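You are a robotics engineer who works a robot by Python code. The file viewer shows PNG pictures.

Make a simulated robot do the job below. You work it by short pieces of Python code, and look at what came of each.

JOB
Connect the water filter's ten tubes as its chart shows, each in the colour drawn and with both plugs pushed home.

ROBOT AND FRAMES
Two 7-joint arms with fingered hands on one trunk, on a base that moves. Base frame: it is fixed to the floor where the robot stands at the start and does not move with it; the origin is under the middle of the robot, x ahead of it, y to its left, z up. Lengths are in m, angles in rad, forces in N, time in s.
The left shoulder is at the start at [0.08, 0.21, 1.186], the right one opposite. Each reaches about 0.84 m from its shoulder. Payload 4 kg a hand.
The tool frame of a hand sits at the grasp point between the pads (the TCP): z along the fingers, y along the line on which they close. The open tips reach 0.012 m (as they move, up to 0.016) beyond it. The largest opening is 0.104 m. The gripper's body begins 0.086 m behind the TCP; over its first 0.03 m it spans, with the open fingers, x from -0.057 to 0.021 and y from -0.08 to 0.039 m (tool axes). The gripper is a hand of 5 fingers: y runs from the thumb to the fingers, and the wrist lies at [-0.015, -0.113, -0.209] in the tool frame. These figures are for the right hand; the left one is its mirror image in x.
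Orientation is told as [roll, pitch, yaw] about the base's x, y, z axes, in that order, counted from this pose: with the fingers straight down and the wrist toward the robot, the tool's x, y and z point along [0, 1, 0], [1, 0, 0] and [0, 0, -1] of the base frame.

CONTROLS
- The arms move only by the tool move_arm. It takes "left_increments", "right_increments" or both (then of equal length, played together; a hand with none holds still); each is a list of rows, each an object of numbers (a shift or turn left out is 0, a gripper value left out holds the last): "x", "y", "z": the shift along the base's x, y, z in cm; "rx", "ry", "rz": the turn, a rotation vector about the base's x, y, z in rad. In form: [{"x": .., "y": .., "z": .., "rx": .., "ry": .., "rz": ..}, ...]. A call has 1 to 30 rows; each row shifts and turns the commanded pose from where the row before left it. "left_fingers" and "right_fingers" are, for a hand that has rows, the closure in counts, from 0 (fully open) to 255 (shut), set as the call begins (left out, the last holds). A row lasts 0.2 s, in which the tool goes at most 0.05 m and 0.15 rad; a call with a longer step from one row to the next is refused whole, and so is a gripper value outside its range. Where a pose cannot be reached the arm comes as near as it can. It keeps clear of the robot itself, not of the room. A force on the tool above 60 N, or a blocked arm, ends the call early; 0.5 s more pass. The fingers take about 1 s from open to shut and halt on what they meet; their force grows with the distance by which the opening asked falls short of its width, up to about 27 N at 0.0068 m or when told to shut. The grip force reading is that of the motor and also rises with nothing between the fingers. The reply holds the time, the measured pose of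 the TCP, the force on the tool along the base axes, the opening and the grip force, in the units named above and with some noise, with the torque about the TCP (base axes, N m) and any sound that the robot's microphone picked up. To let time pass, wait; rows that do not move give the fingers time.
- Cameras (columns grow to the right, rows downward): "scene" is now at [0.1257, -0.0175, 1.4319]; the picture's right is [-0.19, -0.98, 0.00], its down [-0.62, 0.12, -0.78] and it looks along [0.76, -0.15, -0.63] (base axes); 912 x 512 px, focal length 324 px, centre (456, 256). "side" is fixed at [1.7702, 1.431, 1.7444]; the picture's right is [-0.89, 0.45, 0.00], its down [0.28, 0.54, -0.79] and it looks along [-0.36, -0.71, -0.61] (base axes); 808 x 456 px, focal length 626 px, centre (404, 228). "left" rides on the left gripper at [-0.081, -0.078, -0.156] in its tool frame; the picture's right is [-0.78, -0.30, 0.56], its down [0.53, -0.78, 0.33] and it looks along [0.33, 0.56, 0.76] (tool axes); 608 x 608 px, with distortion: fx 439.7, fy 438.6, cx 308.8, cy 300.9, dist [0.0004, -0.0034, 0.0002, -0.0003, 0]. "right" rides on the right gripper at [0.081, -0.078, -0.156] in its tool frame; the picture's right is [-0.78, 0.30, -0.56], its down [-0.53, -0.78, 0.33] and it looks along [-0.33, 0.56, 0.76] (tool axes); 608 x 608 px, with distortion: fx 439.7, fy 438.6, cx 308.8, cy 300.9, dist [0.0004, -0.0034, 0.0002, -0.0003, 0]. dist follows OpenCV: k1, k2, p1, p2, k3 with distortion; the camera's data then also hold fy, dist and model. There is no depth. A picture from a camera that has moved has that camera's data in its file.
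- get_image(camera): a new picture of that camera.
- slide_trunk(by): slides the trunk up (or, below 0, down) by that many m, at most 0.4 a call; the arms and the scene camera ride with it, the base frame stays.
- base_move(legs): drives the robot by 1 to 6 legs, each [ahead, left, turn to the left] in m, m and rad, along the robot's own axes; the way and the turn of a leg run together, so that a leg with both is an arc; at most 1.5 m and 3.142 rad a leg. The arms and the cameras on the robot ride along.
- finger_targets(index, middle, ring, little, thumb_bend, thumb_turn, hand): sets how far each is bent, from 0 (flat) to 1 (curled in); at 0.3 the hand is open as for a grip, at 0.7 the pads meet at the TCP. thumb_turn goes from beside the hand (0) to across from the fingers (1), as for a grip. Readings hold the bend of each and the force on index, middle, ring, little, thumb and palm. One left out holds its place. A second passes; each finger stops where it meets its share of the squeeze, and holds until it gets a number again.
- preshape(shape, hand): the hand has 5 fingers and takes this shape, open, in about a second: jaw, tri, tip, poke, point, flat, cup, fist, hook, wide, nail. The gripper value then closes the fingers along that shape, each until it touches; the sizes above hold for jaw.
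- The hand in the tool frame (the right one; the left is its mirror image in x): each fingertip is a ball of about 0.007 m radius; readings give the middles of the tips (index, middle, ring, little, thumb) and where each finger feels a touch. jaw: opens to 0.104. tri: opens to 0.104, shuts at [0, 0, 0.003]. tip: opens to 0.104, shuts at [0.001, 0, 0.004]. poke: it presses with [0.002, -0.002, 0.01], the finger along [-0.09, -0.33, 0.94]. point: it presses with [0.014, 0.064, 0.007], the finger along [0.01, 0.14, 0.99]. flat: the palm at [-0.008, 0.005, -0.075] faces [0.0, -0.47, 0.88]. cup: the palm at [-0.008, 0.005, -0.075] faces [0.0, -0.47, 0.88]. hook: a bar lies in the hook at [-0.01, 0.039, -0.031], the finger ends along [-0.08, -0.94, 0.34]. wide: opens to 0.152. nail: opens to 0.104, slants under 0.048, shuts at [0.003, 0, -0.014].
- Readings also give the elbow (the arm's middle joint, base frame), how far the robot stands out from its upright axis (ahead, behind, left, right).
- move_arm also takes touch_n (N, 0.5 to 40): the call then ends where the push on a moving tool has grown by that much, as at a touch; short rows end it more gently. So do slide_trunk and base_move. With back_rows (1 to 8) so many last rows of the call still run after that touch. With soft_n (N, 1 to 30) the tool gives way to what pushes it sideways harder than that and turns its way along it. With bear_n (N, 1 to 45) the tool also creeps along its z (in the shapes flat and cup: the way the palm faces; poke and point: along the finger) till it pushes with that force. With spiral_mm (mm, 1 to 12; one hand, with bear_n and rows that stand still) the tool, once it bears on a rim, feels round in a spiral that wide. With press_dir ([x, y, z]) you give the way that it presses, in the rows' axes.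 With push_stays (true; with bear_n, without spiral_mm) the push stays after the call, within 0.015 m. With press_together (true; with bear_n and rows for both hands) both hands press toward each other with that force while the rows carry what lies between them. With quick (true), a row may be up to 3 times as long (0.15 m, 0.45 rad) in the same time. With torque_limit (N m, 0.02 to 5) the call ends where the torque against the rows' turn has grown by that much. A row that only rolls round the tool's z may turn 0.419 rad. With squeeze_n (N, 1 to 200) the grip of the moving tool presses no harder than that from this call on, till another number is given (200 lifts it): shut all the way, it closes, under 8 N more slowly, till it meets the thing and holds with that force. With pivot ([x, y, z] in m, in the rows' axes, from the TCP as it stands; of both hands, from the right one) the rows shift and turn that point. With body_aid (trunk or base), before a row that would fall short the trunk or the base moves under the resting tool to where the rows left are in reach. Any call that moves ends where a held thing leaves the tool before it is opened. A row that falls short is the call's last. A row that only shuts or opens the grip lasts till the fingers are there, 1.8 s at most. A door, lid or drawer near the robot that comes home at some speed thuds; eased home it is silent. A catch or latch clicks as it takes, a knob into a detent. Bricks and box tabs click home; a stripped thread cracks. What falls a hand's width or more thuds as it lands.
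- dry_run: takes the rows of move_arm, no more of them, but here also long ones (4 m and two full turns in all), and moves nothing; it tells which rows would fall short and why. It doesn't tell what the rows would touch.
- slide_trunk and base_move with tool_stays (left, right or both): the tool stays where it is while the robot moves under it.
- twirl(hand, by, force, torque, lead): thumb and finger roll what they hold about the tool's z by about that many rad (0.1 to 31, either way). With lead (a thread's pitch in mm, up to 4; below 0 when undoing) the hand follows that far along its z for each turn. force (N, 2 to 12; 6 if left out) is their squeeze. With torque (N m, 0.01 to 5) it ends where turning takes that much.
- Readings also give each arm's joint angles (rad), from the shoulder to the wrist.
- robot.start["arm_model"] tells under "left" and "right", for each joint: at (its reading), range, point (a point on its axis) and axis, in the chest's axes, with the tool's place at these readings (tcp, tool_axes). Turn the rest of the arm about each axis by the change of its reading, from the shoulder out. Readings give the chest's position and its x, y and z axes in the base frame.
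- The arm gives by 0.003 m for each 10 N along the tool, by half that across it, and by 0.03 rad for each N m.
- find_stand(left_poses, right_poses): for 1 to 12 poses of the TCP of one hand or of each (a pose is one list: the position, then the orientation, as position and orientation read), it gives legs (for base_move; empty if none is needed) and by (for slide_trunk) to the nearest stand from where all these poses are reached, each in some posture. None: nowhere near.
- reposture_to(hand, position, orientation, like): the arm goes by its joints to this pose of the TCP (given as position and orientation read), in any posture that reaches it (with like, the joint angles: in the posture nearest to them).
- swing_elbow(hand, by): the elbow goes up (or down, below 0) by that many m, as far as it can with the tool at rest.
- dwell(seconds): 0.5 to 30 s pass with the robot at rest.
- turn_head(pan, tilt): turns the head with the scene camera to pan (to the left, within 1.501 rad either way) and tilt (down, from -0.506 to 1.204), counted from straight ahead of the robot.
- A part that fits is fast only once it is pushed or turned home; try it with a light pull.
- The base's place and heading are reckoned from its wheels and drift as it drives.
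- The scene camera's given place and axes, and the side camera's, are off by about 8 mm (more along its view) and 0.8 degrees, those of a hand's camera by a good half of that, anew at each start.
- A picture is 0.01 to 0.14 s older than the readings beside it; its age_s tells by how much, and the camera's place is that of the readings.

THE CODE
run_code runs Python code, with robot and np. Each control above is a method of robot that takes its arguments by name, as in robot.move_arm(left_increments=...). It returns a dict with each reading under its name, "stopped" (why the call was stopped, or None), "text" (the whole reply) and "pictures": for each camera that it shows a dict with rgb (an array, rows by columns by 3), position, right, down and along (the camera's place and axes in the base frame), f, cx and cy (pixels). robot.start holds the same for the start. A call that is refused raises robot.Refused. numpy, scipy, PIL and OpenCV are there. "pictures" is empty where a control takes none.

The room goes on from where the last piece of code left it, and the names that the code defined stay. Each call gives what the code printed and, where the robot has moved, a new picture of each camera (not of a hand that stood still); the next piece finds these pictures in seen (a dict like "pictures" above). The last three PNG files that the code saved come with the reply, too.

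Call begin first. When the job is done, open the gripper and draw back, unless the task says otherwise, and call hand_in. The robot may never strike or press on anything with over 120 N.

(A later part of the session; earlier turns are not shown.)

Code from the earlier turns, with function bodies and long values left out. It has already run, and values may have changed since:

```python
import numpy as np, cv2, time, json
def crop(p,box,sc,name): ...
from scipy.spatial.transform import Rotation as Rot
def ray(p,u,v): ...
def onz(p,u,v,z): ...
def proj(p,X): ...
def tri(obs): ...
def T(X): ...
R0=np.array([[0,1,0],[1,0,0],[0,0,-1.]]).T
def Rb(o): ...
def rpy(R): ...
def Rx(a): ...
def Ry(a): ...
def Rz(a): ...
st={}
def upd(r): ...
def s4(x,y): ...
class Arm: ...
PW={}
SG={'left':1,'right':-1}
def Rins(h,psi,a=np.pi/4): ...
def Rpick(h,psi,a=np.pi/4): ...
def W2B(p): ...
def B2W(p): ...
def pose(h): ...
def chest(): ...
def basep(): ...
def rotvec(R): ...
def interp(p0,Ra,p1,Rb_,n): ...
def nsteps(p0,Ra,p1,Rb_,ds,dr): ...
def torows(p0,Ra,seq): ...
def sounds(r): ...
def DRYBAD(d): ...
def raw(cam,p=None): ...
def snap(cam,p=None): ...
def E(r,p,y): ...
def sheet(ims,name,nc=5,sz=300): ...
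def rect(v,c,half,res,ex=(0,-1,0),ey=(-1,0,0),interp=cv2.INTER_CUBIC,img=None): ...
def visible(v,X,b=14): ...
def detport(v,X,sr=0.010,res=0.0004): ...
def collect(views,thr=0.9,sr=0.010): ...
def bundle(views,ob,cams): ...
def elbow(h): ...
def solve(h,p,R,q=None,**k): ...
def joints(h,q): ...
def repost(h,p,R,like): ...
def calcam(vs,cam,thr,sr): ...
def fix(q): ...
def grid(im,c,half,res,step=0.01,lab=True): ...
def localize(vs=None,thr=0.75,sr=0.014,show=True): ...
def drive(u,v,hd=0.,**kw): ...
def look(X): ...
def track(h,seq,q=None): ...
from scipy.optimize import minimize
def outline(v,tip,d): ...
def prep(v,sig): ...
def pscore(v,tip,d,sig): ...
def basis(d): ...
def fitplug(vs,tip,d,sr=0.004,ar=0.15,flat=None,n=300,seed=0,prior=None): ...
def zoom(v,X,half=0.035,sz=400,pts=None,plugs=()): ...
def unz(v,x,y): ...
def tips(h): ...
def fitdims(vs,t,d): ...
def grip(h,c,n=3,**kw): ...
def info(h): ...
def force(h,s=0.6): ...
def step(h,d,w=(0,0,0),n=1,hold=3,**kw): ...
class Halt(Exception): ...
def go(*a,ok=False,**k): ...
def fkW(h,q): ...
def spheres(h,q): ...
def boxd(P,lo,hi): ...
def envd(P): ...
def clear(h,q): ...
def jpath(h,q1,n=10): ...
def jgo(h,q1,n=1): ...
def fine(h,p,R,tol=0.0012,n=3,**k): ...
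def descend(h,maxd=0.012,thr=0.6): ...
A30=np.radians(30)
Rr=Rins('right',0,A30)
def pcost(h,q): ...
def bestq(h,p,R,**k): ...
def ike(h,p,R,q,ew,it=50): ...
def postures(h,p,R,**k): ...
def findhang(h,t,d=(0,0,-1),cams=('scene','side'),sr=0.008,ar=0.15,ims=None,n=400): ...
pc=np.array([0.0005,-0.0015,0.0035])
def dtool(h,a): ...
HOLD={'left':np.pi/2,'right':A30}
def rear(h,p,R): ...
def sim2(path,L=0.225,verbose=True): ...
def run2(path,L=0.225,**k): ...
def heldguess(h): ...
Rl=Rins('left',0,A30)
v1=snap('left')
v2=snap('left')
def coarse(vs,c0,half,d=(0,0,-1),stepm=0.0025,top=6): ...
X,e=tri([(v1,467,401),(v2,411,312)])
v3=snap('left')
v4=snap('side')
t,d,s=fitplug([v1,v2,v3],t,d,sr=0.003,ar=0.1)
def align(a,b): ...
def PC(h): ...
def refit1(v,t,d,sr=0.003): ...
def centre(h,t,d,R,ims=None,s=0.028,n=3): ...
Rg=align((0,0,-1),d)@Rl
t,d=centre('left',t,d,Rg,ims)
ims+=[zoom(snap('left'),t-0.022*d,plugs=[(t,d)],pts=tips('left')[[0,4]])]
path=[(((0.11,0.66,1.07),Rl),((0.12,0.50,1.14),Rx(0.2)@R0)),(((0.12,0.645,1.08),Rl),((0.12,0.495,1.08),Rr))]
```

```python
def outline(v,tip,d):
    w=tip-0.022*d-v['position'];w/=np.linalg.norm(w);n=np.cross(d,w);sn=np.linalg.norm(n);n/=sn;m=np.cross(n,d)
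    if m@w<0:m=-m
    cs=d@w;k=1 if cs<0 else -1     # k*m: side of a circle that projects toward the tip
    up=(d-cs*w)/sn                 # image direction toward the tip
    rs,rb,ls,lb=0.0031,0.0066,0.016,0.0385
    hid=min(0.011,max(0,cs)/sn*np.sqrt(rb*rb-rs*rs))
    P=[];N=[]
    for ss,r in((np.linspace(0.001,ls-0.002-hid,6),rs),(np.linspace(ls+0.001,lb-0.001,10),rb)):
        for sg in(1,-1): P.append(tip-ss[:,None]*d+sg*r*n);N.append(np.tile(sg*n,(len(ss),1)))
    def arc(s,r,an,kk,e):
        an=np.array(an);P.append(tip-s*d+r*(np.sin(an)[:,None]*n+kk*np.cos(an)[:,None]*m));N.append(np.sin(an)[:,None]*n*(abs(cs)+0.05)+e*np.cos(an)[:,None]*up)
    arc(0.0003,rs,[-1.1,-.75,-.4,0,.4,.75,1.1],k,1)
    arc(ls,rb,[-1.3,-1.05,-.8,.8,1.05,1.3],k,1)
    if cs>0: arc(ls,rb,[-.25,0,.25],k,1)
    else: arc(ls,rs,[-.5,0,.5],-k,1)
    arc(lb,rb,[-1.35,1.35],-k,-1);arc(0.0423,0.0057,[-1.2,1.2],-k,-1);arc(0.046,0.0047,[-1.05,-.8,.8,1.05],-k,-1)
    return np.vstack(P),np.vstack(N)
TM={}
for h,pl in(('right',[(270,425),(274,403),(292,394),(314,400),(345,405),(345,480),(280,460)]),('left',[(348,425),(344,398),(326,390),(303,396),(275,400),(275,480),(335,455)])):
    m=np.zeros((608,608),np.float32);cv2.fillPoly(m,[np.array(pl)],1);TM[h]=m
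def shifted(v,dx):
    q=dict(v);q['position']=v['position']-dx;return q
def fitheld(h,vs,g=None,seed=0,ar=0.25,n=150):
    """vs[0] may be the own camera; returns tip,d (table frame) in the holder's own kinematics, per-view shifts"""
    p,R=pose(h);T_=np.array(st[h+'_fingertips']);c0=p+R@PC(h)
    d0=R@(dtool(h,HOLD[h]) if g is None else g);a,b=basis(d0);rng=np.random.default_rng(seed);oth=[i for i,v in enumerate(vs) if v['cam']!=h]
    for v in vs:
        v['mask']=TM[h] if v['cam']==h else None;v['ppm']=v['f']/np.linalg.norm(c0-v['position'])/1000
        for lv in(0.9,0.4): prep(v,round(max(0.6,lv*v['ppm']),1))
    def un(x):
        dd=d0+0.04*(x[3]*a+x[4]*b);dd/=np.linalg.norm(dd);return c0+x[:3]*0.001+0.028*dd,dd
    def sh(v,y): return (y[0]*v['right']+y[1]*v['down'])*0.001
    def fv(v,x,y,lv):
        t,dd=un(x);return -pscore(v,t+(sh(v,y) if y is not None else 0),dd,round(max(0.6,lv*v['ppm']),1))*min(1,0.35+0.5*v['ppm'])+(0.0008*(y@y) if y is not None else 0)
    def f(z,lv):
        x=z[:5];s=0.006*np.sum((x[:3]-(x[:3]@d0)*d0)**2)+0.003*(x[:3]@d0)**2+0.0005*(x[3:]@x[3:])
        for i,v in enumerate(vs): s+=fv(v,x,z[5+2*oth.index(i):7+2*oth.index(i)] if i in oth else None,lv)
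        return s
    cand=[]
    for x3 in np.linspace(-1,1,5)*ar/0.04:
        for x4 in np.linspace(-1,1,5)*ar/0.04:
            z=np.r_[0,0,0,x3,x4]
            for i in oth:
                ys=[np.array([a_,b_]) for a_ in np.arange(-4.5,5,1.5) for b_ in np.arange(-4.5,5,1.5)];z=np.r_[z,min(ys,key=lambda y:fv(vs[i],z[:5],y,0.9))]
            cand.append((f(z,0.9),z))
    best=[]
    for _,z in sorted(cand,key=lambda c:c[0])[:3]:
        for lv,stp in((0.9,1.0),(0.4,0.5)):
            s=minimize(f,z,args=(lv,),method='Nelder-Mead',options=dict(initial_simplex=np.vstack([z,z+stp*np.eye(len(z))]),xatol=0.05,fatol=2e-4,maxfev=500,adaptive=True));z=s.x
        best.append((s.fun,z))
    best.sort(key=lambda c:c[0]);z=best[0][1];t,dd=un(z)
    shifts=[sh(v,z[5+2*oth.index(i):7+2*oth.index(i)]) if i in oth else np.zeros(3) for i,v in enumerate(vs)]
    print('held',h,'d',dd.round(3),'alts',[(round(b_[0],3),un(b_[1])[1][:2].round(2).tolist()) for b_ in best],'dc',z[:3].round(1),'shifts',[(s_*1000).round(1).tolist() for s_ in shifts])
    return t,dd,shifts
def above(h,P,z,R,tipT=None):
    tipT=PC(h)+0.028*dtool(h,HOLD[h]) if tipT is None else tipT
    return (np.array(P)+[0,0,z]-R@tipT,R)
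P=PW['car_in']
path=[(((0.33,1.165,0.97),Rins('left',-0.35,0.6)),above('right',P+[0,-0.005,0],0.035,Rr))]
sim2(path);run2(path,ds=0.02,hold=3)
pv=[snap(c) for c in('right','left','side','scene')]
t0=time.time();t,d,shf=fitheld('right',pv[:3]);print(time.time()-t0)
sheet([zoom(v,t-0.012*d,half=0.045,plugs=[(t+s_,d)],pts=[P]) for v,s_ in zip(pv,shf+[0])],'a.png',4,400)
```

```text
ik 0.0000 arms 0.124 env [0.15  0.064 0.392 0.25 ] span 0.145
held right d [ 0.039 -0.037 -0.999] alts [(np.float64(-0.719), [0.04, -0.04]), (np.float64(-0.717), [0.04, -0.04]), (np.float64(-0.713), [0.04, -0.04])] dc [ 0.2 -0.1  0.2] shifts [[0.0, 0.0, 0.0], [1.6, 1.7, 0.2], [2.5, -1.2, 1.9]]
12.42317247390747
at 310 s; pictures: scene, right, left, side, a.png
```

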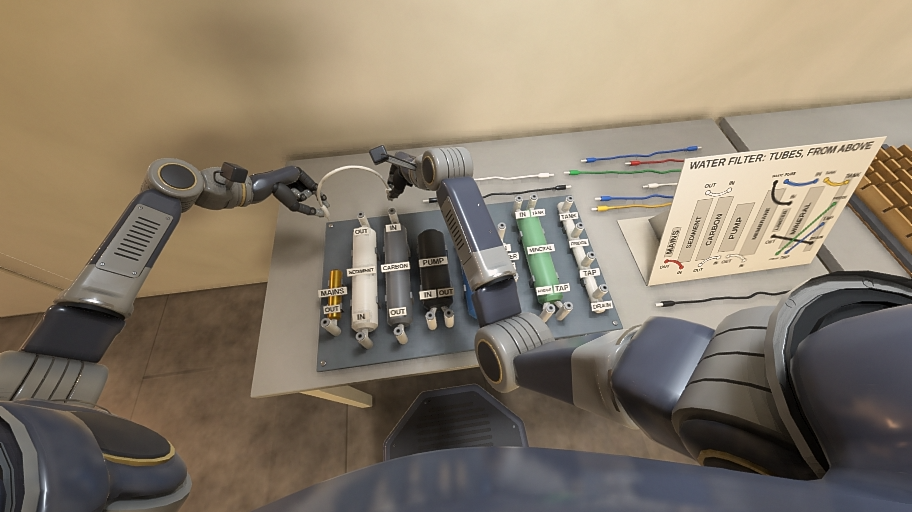

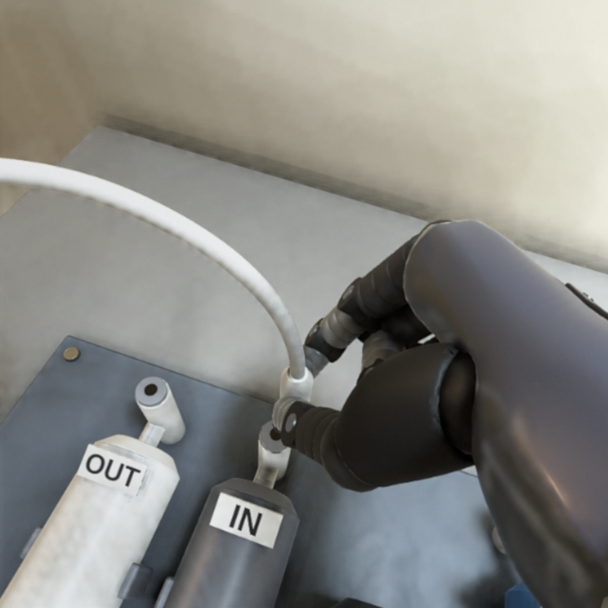

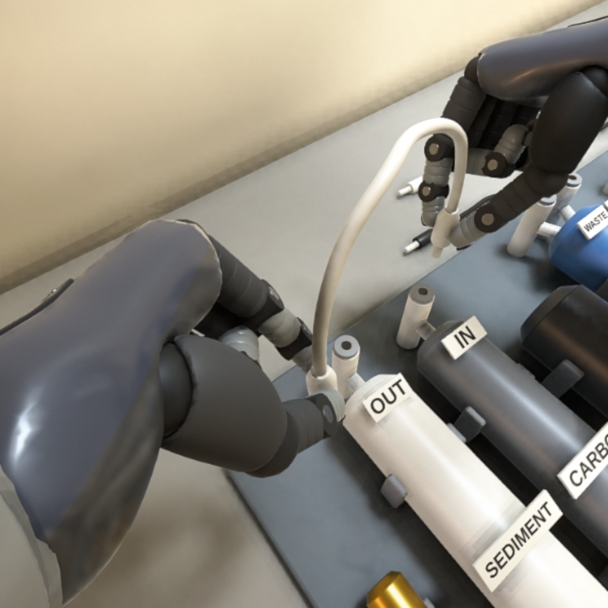

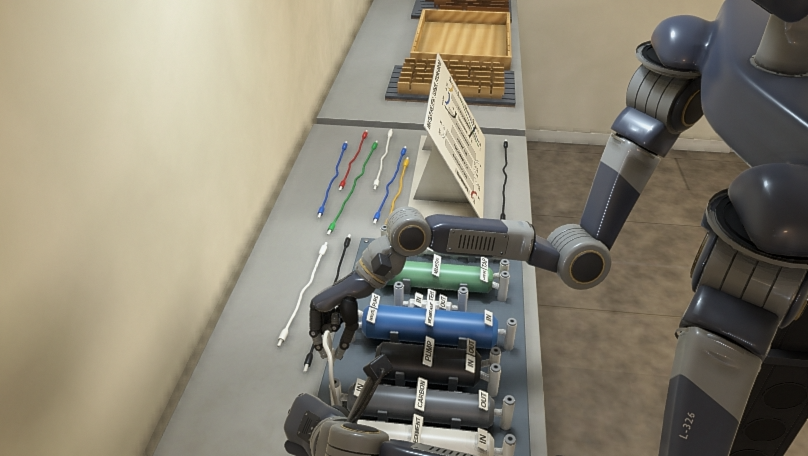

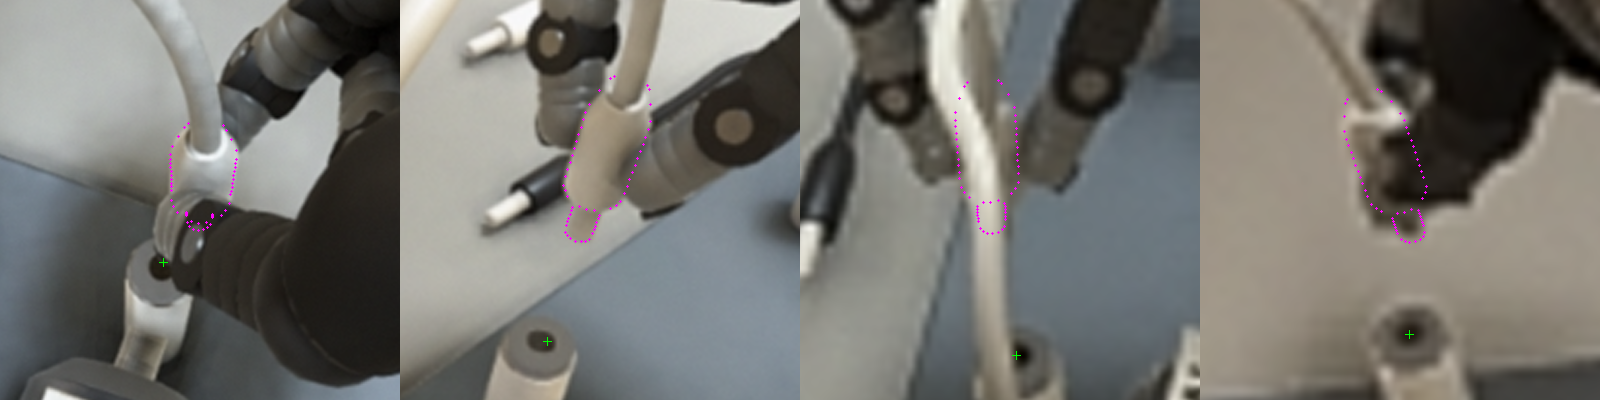

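```python
GR={}
def setgrasp(h,t,d):
    p,R=pose(h);GR[h]=(R.T@(t-p),R.T@d)
def plugnow(h):
    p,R=pose(h);return p+R@GR[h][0],R@GR[h][1]
def tipshift(v,t,d,rng=6,stem=False):
    v['mask']=None;ppm=v['f']/np.linalg.norm(t-v['position'])/1000
    def sc_(y,lv):
        tt=t+(y[0]*v['right']+y[1]*v['down'])*0.001;sig=round(max(0.6,lv*ppm),1)
        P,N=outline(v,tt,d);u=proj(v,P);g=proj(v,P+1e-4*N)-u;g/=np.linalg.norm(g,axis=1)[:,None]+1e-12
        a=np.vstack([u+g*sig,u-g*sig]).astype(np.float32);c=cv2.remap(prep(v,sig),a[None,:,0],a[None,:,1],1,borderMode=cv2.BORDER_REPLICATE)[0]
        e=np.linalg.norm(c[:len(u)]-c[len(u):],axis=1);w=np.full(len(e),0.25 if stem else 0.5);w[:12]=1;w[32:39]=1.5;w[39:48]=0.6
        return -np.sum(w*e/(e+0.12))/w.sum()+0.0006*(y@y)
    ys=[np.array([a,b]) for a in np.arange(-rng,rng+.1,1.) for b in np.arange(-rng,rng+.1,1.)];y=min(ys,key=lambda y:sc_(y,0.8))
    s=minimize(sc_,y,args=(0.4,),method='Nelder-Mead',options=dict(initial_simplex=np.vstack([y,y+0.5*np.eye(2)]),xatol=0.03,fatol=1e-4))
    return (s.x[0]*v['right']+s.x[1]*v['down'])*0.001,-s.fun
PS={}
def portshift(v,P,sr=0.007):
    Y,s=detport(v,P,sr)
    if s>(0.88 if v['cam'] in SG else 0.75): PS[v['cam']]=Y-P
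    return s
def measure(h,P,cams,ims=None,redo=False):
    t,d=plugnow(h);A=np.diag([1/0.003**2,1/0.003**2,1/0.002**2]);b=A@(t-PS.get(h,np.zeros(3)));log=[]
    for c in cams:
        v=snap(c);s0=portshift(v,P) if redo else 0
        sh,s=tipshift(v,t+PS[c]-PS.get(h,0),d,stem=(c=='scene'),rng=5);X=t+PS[c]-PS.get(h,0)+sh
        w=X-v['position'];dist=np.linalg.norm(w);w/=dist;M=(np.eye(3)-np.outer(w,w))/(max(0.0004,0.45*dist/v['f']))**2
        A+=M;b+=M@(X-PS[c]);log.append((c,round(s,2),(sh*1000).round(1).tolist()))
        if ims is not None: ims.append(zoom(v,P+PS[c]+[0,0,0.012],half=0.028,plugs=[(X,d)],pts=[P+PS[c]]))
    X=np.linalg.solve(A,b);print('tip-port mm',((X-P)*1000).round(1),'kin',((t-P)*1000).round(1),log)
    return X-P
setgrasp('right',t,d)
PS={}
for v in pv[1:]: print(v['cam'],portshift(v,P),PS.get(v['cam']))
Rv=align(d,(0,0,-1))@pose('right')[1]
fine('right',*above('right',P,0.05,Rv,GR['right'][0]));v=snap('right');print(portshift(v,P),PS.get('right'))
fine('right',*above('right',P+PS.get('right',0),0.010,Rv,GR['right'][0]),ds=0.01)
ims=[];e=measure('right',P,['left','scene'],ims);sheet(ims,'a.png',2,500)
```

```text
left 0.9762538075447083 [0.0009 0.0011 0.    ]
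side 0.7096490859985352 None
scene 0.9699002504348755 [ 0.0005 -0.0004  0.    ]
0.5012802481651306 None
tip-port mm [ 0.5  1.8 13.2] kin [ 1.7  0.8 10.7] [('left', np.float64(0.28), [-0.4, -0.7, 0.0]), ('scene', np.float64(0.45), [2.7, 1.7, 1.3])]
at 315 s; pictures: scene, right, side, a.png
```

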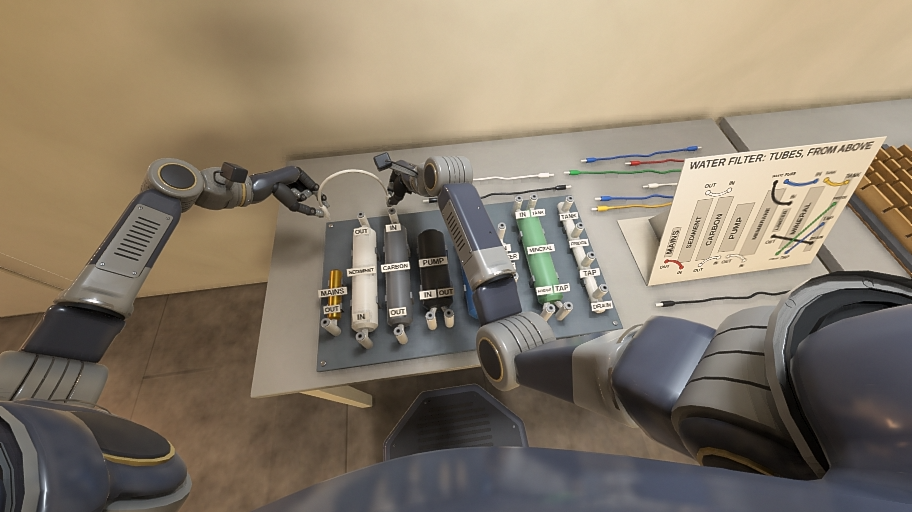

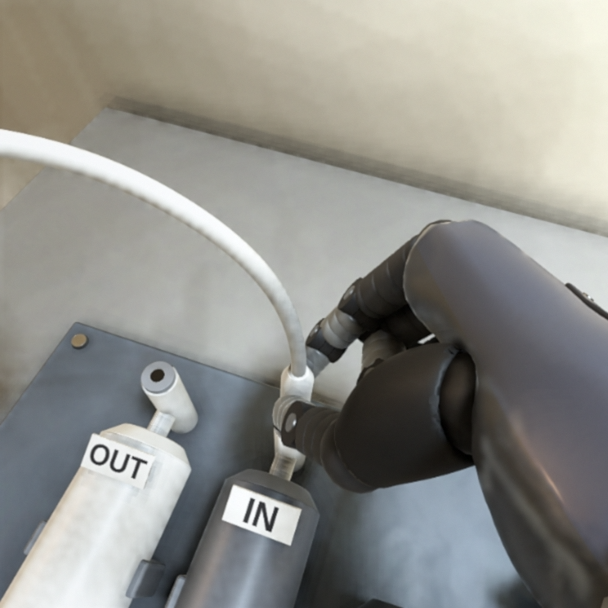

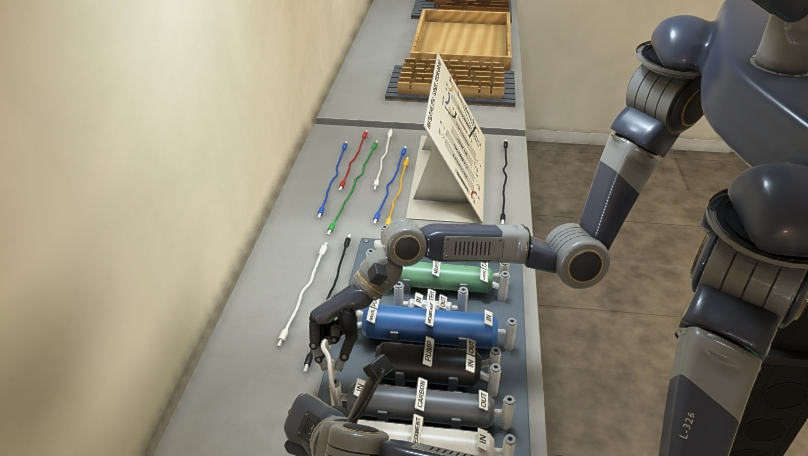

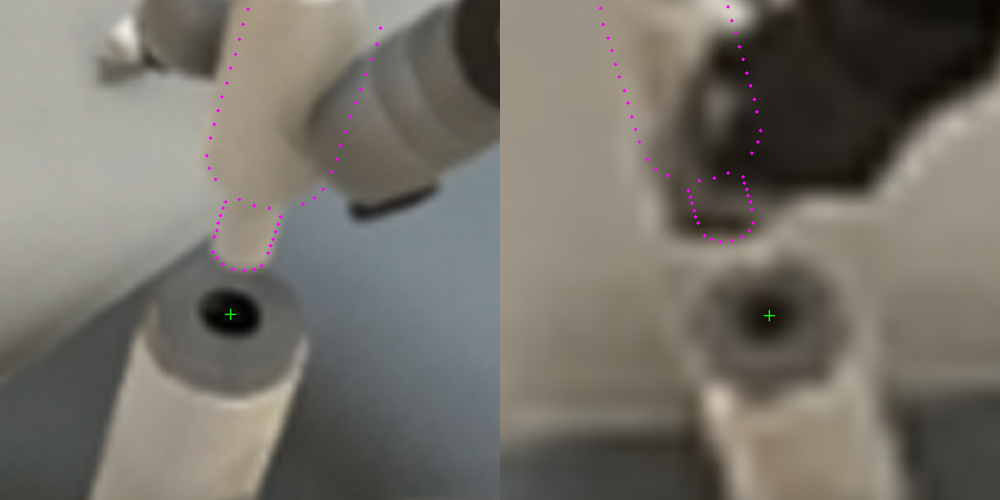

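```python
def obsview(o,P,need=0.85):
    v=snap(o);Y,s=detport(v,P,0.007)
    v['ps']=s
    if s>need: v['position']=v['position']-(Y-P);v['pshift']=Y-P
    else: print('port not seen',o,round(s,2))
    return v
def stereo(h,vs,P,ims=None,own=True,ar=0.12):
    t,d=plugnow(h);a,b=basis(d)
    for v in vs: v['mask']=None
    A=np.eye(3)/0.004**2;bb=A@t
    for v in vs:
        sh,s=tipshift(v,t,d,rng=5);X=t+sh;w=X-v['position'];w/=np.linalg.norm(w);M=(np.eye(3)-np.outer(w,w))/0.0004**2;A+=M;bb+=M@X
    t1=np.linalg.solve(A,bb)
    pr=lambda tt,dd:0.002*(np.linalg.norm(dd-d)/0.04)**2+0.001*np.sum((tt-t1)**2)/1e-6
    t2,d2,s=fitplug(vs,t1,d,sr=0.001,ar=ar,n=80,prior=pr)
    print('stereo tip-port',((t2-P)*1000).round(1),'first',((t1-P)*1000).round(1),'kin',((t-P)*1000).round(1),'d',d2.round(3),round(s,2))
    if ims is not None: ims+=[zoom(v,P+[0,0,0.022],half=0.032,plugs=[(t2,d2)],pts=[P]) for v in vs]
    return t2-P,d2
o1=obsview('left',P)
path=[(((0.385,1.16,0.93),Rins('left',-0.75,0.95)),None)]
sim2(path);run2(path,hold=3);o2=obsview('left',P)
ims=[];e,d=stereo('right',[o1,o2],P,ims);print(o1['position']-P,o2['position']-P);sheet(ims,'a.png',2,500)
```

```text
ik 0.0432 arms 0.098 env [0.122 0.036 0.386 0.219] span 0.140
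Traceback (most recent call last):
  File "code47", line 22, in <module>
    sim2(path);run2(path,hold=3);o2=obsview('left',P)
               ~~~~^^^^^^^^^^^^^
  File "code38", line 24, in run2
    for tl,tr in path: go(left=tl,right=tr,**k)
                       ~~^^^^^^^^^^^^^^^^^^^^^^
  File "code25", line 5, in go
    r=_go(*a,**k)
  File "code10", line 31, in go
    if DRYBAD(d): raise RuntimeError('dry run: '+d['text'])
                  ^^^^^^^^^^^^^^^^^^^^^^^^^^^^^^^^^^^^^^^^^
RuntimeError: dry run: left hand would fall short: row 4, 5 (row 4: joint 4 at its end (1 is at the shoulder); short by 0.008 m and 0.052 rad; no clear posture reaches the last pose from here; it does with the base 0.1 m ahead and 0.0 to the left and the trunk moved by -0.15; it does with the tool turned by [-0.122, -0.419, 0.297] rad about the base axes; with body_aid the robot looks for a place from which the rows are in reach)
left fingertips at the last pose, as now bent (base frame): [[1.638, 0.854, 0.928], [1.691, 0.879, 0.956], [1.704, 0.885, 0.947], [1.715, 0.889, 0.94], [1.635, 0.877, 0.928]]
at 315 s; pictures: scene, side
```

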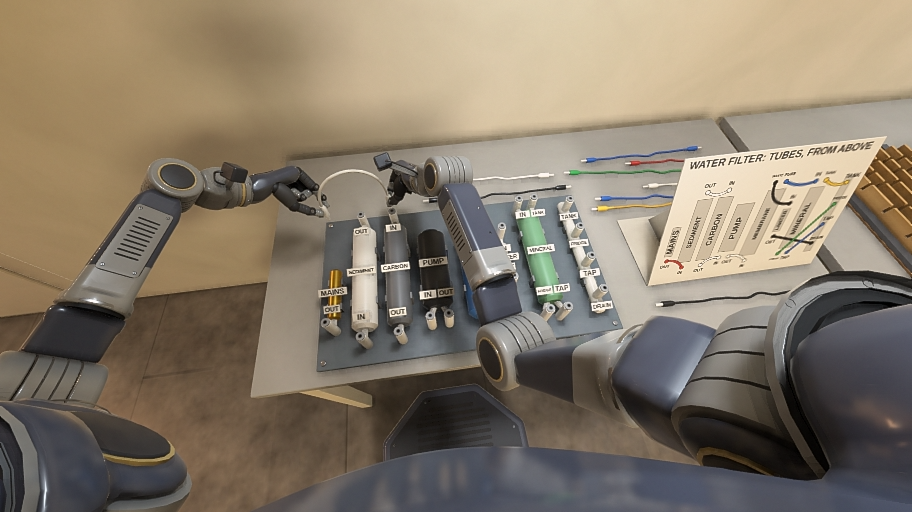

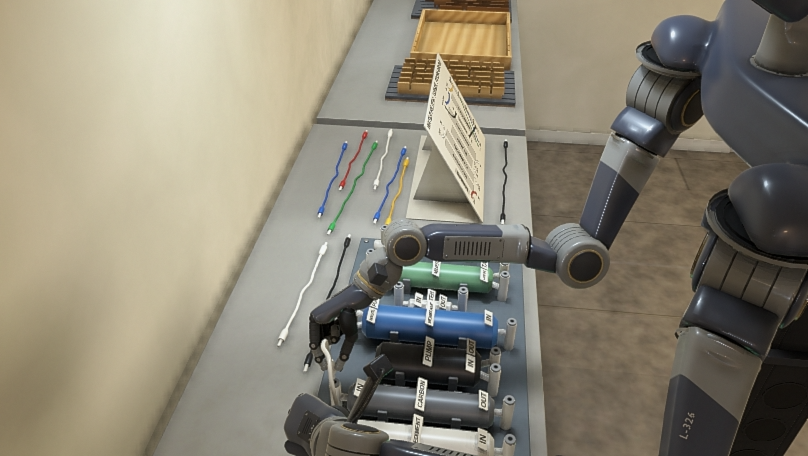

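```python
path=[(((0.28,1.12,0.945),Ry(-0.45)@Rins('left',0,0.6)),None)]
sim2(path);run2(path,hold=3);o2=obsview('left',P)
ims=[];e,d=stereo('right',[o1,o2],P,ims);print(o1['position']-P,o2['position']-P,o1.get('pshift'),o2.get('pshift'));sheet(ims,'a.png',2,500)
```

```text
ik 0.0000 arms 0.099 env [0.122 0.036 0.386 0.247] span 0.140
stereo tip-port [-0.2  1.9 14.6] first [-0.5  2.5 16.3] kin [ 1.9  0.7 10.4] d [-0.053  0.025 -0.998] 0.22
[-0.1076  0.1809  0.2677] [-0.2388  0.1105  0.1915] [0.0008 0.0011 0.    ] [ 0.0017 -0.0005  0.    ]
at 316 s; pictures: scene, left, side, a.png
```

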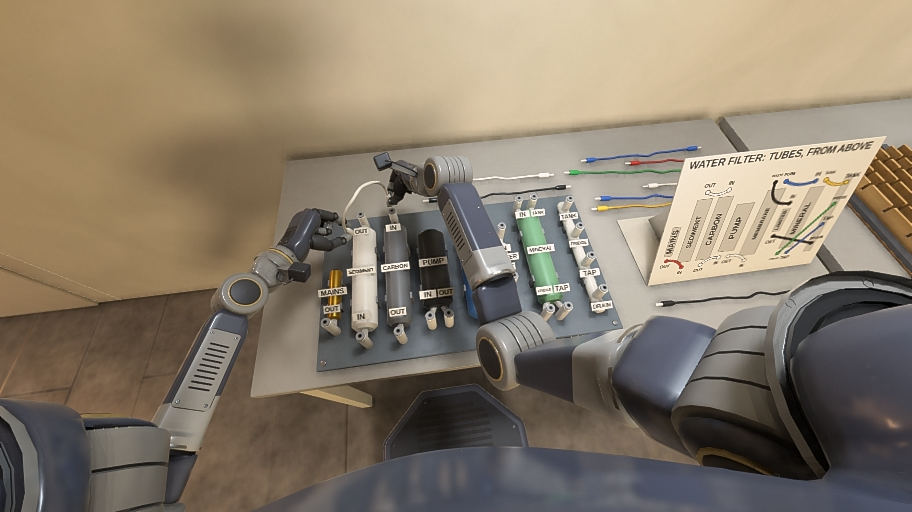

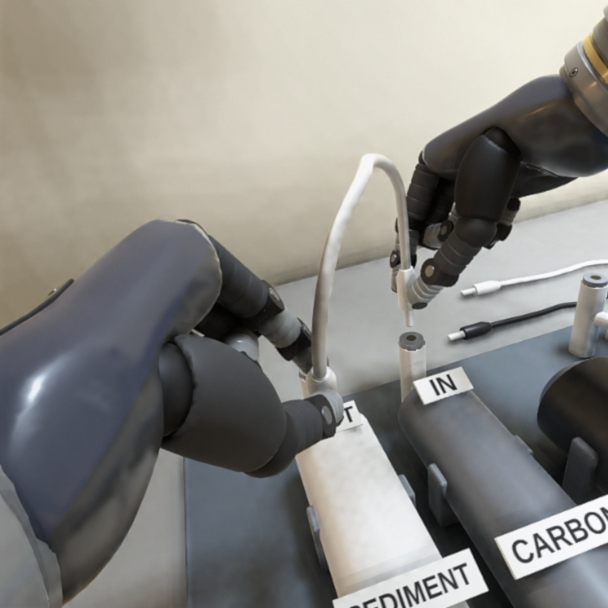

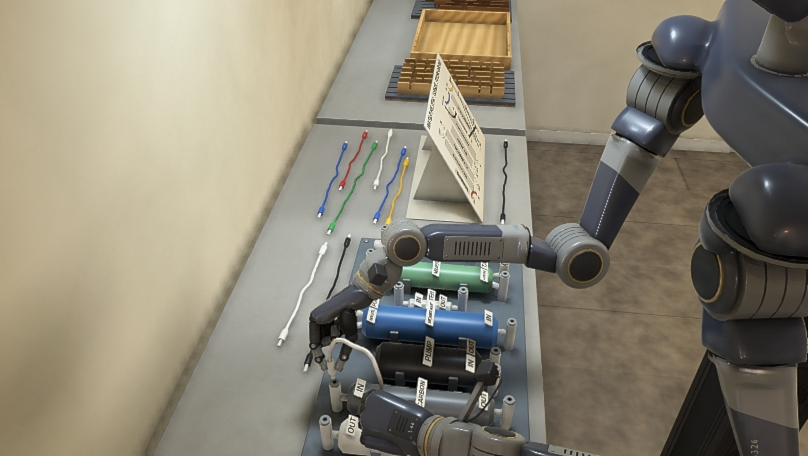

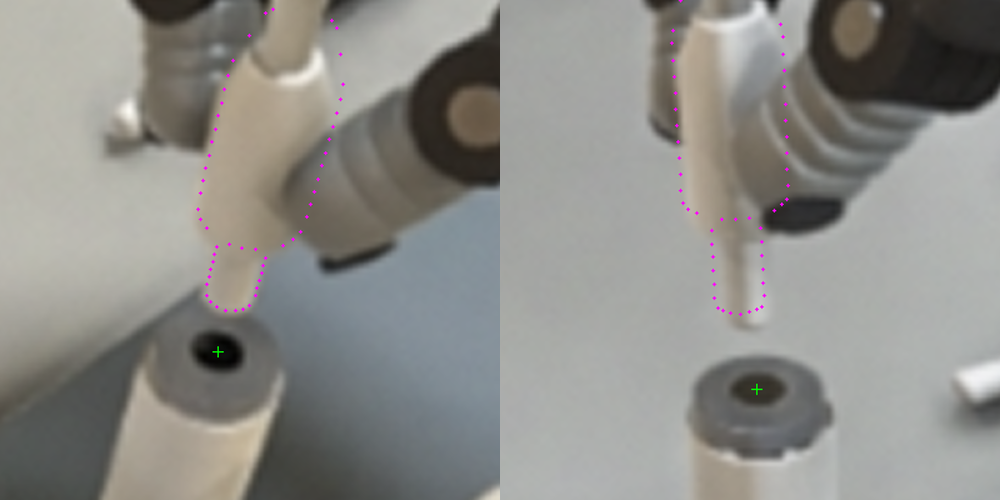

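```python
X,er=tri([unz(o1,229,294),unz(o2,746-500,315)]);e=X-P;print(e*1000,er)
p,R=pose('right')
fine('right',p-e+[0,0,0.003],R,tol=0.0005,ds=0.005)
print((pose('right')[0]-p+e)*1000)
def peek(h,o,P,v0=None):
    v=snap(o)
    if v0 is not None and 'pshift' in v0: v['position']=v['position']-v0['pshift']
    return zoom(v,P+[0,0,0.015],half=0.028,pts=[P])
ims=[peek('right','left',P,o2)]
for i in range(4):
    step('right',(0,0,-0.0015),hold=1);F=force('right');print(((pose('right')[0]-p+e)*1000).round(1),F.round(1),st['right_finger forces'],sounds(st)[:-1])
    if i%2: ims.append(peek('right','left',P,o2))
    if F[2]>1.2: break
ims.append(peek('right','left',P,o2))
sheet(ims,'a.png',4,400)
```

```text
[-8.9888 -2.7404  3.9752] [0.0002, 0.0002]
[-1.0697  1.0568  3.3752]
[-1.1  0.6  3. ] [0.  0.1 0.1] [6.7, 0.0, 0.0, 0.1, 6.7, 0.0] ['left_touch: [[-0.0003, 0.0039, 0.0043], -, -, -, [-0.0004, -0.0088, 0.0032]]']
[ 0.7 -0.4  0.5] [ 0.1 -0.   0. ] [6.4, 0.0, 0.1, 0.0, 6.4, 0.1] ['left_touch: [[-0.0011, 0.0037, 0.0046], -, -, -, [-0.0001, -0.0084, 0.0028]]']
[ 0.2  0.9 -0.5] [-0.2  0.  -0. ] [6.3, 0.0, 0.1, 0.0, 6.5, 0.0] ['left_touch: [[-0.0012, 0.0039, 0.0042], -, -, -, [0.0004, -0.0079, 0.0032]]']
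[-1.   0.  -1.8] [ 0.4  0.1 -0.4] [6.4, 0.0, 0.0, 0.1, 6.4, 0.0] ['left_touch: [[-0.0007, 0.0033, 0.0042], -, -, -, [0.0003, -0.0083, 0.0038]]']
at 323 s; pictures: scene, right, side, a.png
```

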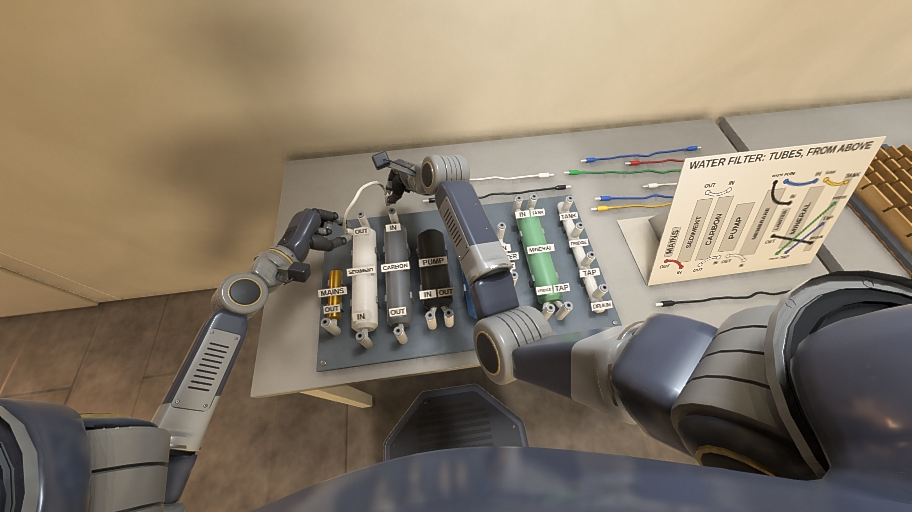

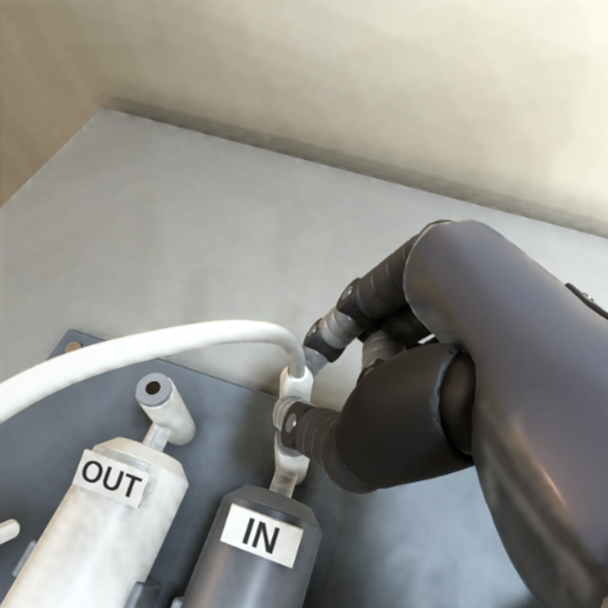

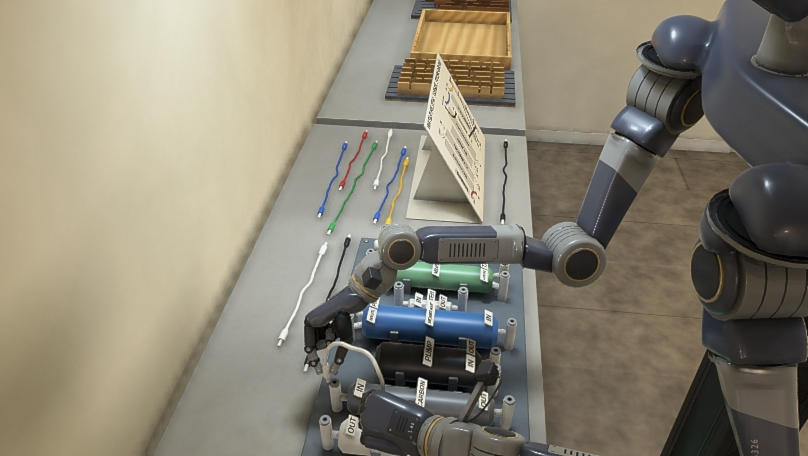

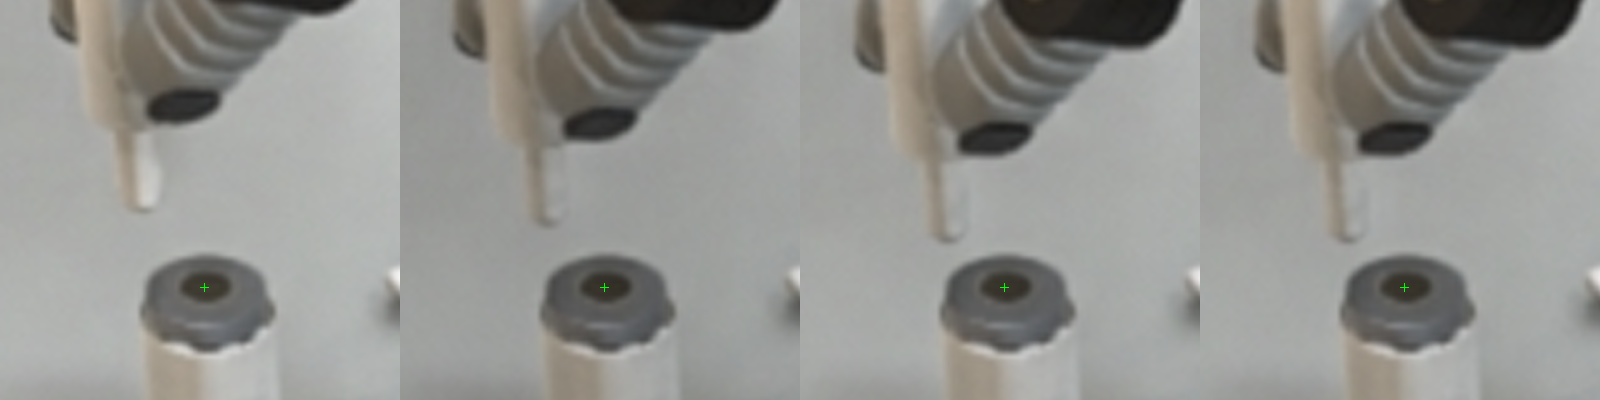

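```python
X,er=tri([unz(o1,229*.8,294*.8),unz(o2,246*.8,315*.8)]);e=X-P;print(e*1000,er)
step('right',(0,0,0.003))
fine('right',p-e+[0,0,0.004],R,tol=0.0005,ds=0.005)
print((pose('right')[0]-p+e)*1000)
ims=[peek('right','left',P,o2)]
sheet(ims,'a.png',4,400)
```

```text
[ 0.9062  0.3327 11.7297] [0.0003, 0.0003]
[0.4664 1.3606 3.4297]
at 327 s; pictures: scene, right, left, side, a.png
```

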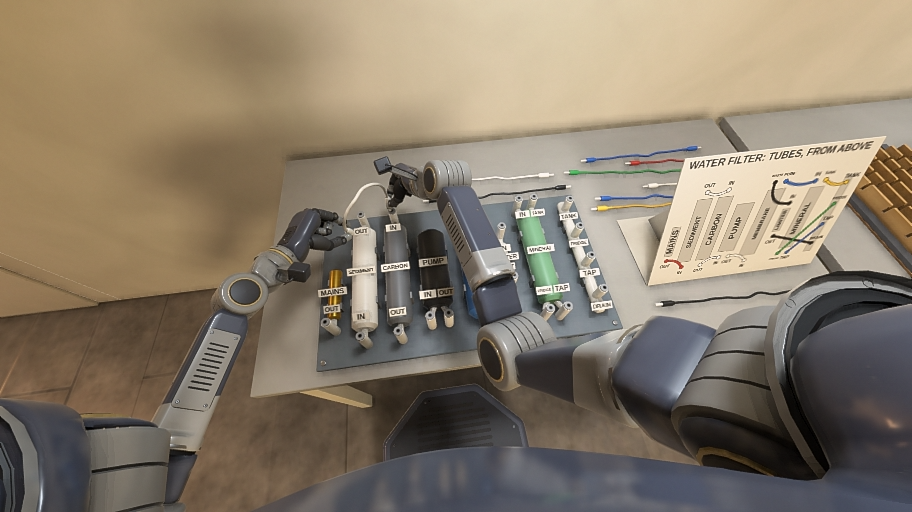

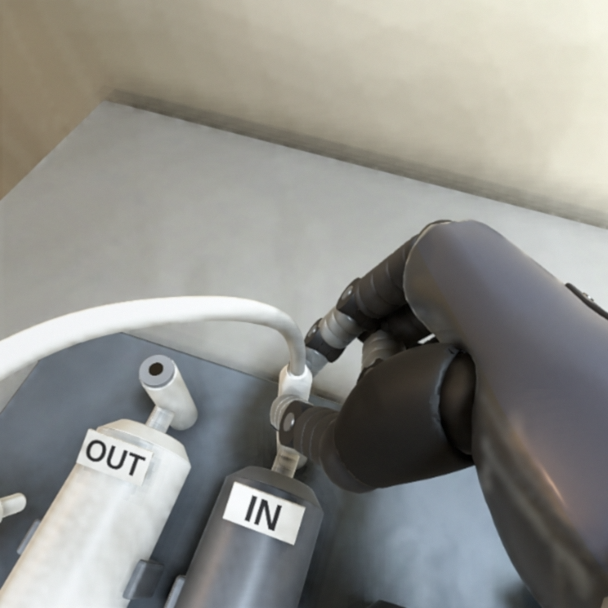

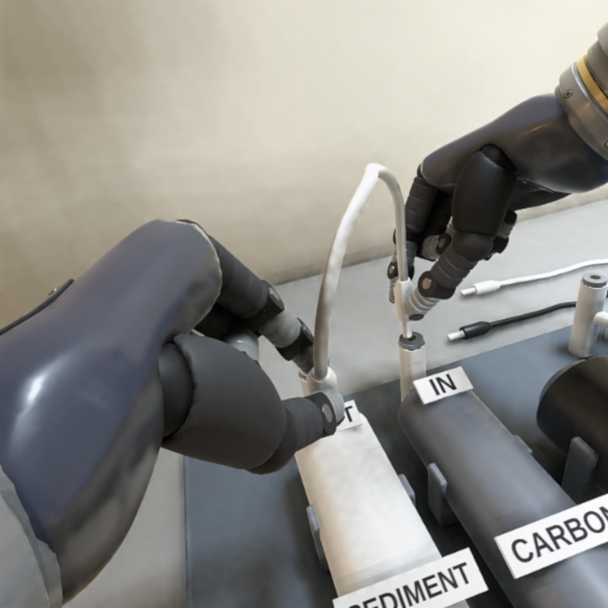

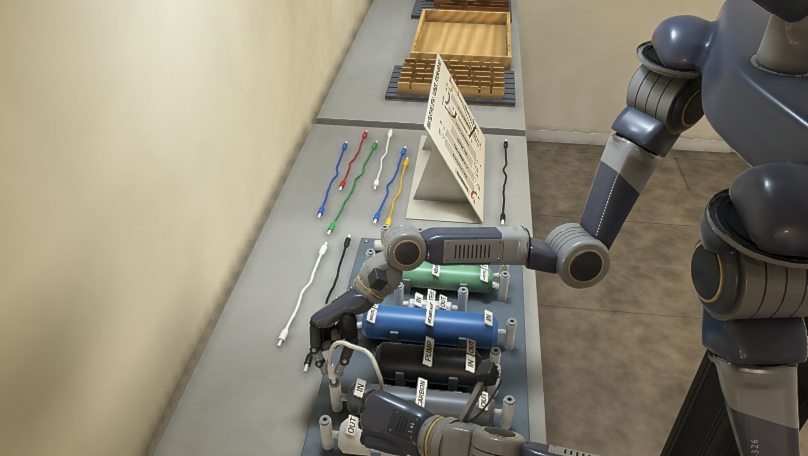

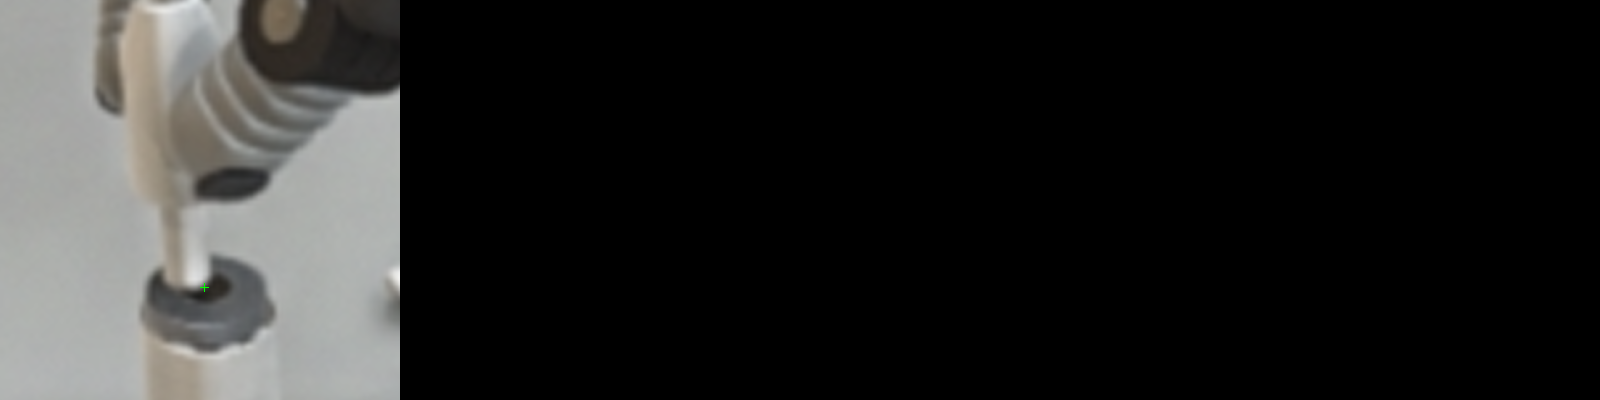

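```python
def sounds(r): return [l for l in r['text'].split('\n') if not l.startswith(('left_','right_','trunk','robot x','stands','chest','head pan','time_s','left joints','right joints'))]
step('right',(-0.0008,-0.002,0),hold=3);print((pose('right')[0]-p+e)*1000)
ims=[peek('right','left',P,o2)]
for i in range(6):
    r=step('right',(0,0,-0.0015),hold=2);s_=sounds(r);F=force('right');print(((pose('right')[0]-p+e)*1000).round(1),F.round(1),st['right_finger forces'],s_)
    if i%2: ims.append(peek('right','left',P,o2))
    if F[2]>1.5: break
ims.append(peek('right','left',P,o2))
sheet(ims,'a.png',5,320)
```

```text
[0.8241 0.6381 3.5297]
[-0.1 -0.6  1.4] [ 0.1 -0.2  0.3] [6.2, 0.1, 0.0, 0.1, 6.2, 0.0] []
[-0.2  0.3 -0.1] [ 0.  -0.3  0.4] [6.5, 0.1, 0.1, 0.0, 6.7, 0.1] []
[-0.3 -1.1 -1.5] [-0.3 -0.3  0.1] [6.5, 0.1, 0.1, 0.0, 6.7, 0.0] []
[-0.  -0.6 -2.8] [0.2 0.1 1.2] [6.7, 0.0, 0.1, 0.1, 6.8, 0.0] []
[-0.7 -2.5 -2.2] [0.3 0.2 2.6] [7.1, 0.0, 0.0, 0.0, 7.1, 0.1] []
at 334 s; pictures: scene, right, side, a.png
```

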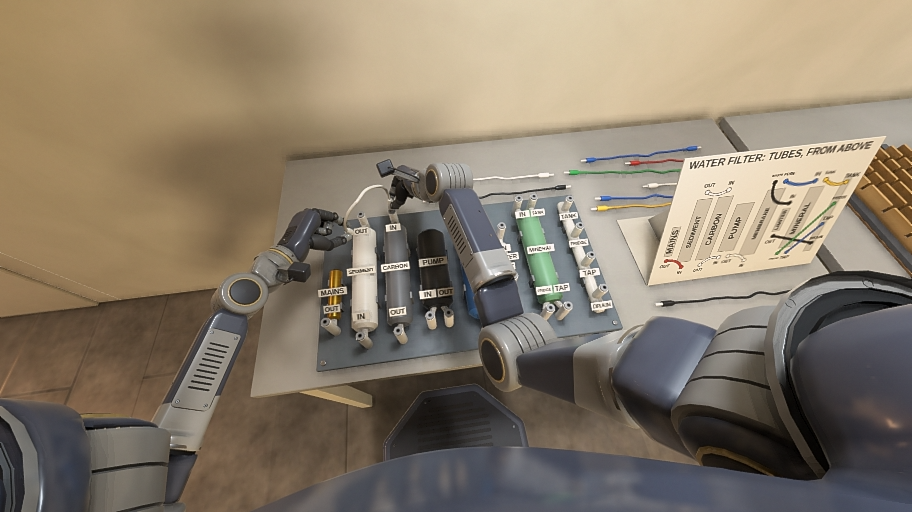

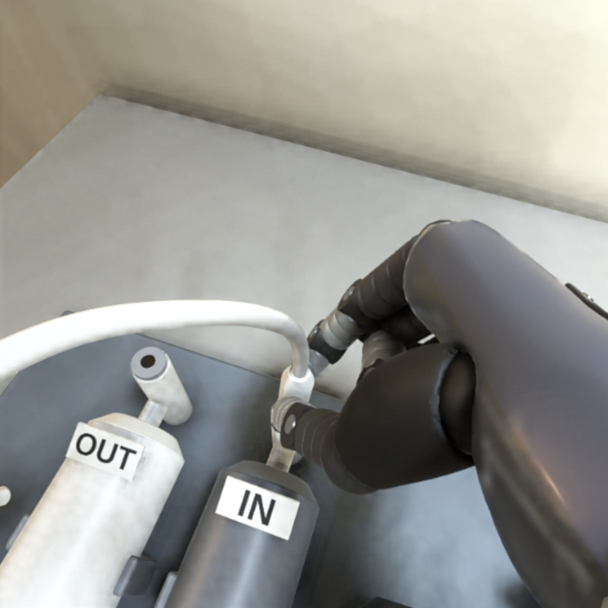

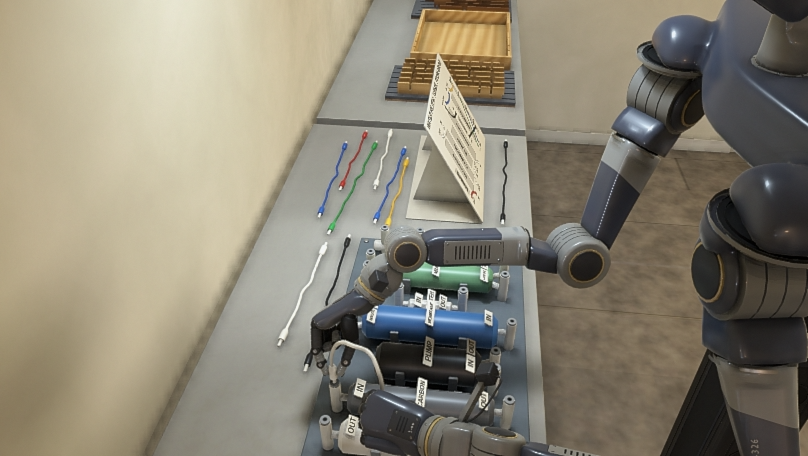

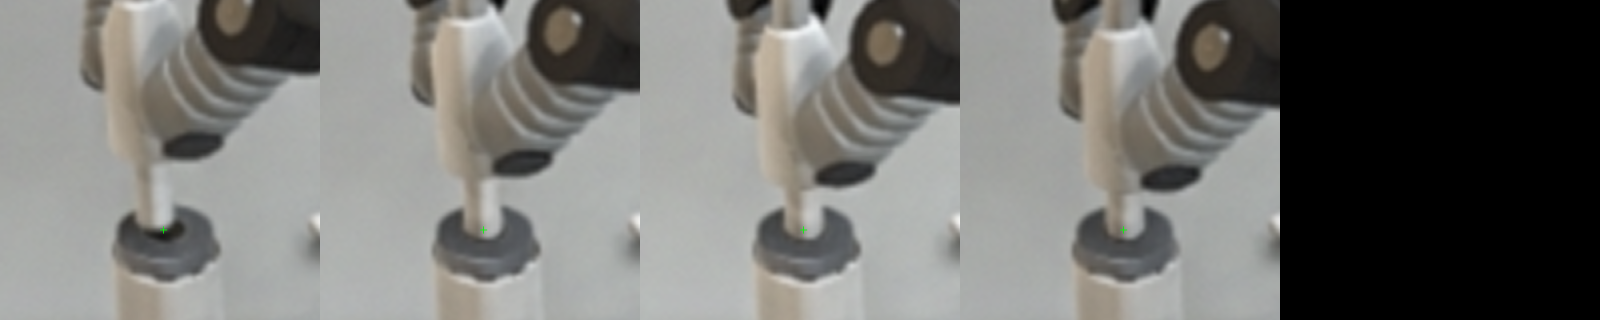

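```python
ims=[]
for i in range(10):
    r=step('right',(0,0,-0.002),hold=2);s_=sounds(r);F=force('right');print(((pose('right')[0]-p+e)*1000).round(1),F.round(1),st['right_finger forces'][0],st.get('right_touch')[0],st.get('right_touch')[4],s_)
    if i%2: ims.append(peek('right','left',P,o2))
    if F[2]>9 or s_: break
ims.append(peek('right','left',P,o2))
sheet(ims,'a.png',5,320)
```

```text
[-0.3 -2.6 -4.7] [-0.1  0.2  4. ] 7.3 [0.001, 0.0069, 0.0037] [0.0012, -0.0076, 0.0013] []
[-1.3 -2.3 -6.8] [-0.3  0.2  3.4] 6.7 [0.0007, 0.0065, 0.0026] [-0.0004, -0.0066, 0.0021] []
[ 0.2 -2.4 -8.9] [-0.2  1.   4.3] 7.0 [0.0009, 0.0045, 0.0032] [0.0, -0.0073, 0.0019] []
[-0.3 -2.6 -9.4] [-0.8  0.7  6.8] 7.3 [0.0018, 0.0052, 0.0029] [0.0001, -0.0069, 0.0027] []
[  0.7  -1.9 -11. ] [-0.7  0.   7.5] 7.1 [0.0008, 0.0051, 0.0025] [0.0009, -0.0078, 0.0016] []
[  0.   -1.6 -13.2] [-0.6  0.5  7.3] 7.0 [0.0014, 0.0049, 0.0024] [0.0006, -0.0076, 0.002] []
[  0.4  -2.7 -15.4] [-1.   0.2  7.6] 7.1 [0.0015, 0.0053, 0.0033] [0.0006, -0.008, 0.0031] []
[ -0.7  -0.6 -15.9] [-1.5 -0.2  7.4] 6.2 [0.0007, 0.005, 0.0036] [-0.0007, -0.0082, 0.003] []
[  0.5  -1.1 -18.9] [-2.4 -0.1  7.3] 6.1 [0.0013, 0.0037, 0.003] [-0.0005, -0.0083, 0.0034] []
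[ -0.   -2.8 -21.3] [-1.5  0.1  7.2] 6.6 [0.0005, 0.0045, 0.0046] [0.0007, -0.0072, 0.0022] []
at 348 s; pictures: scene, right, side, a.png
```

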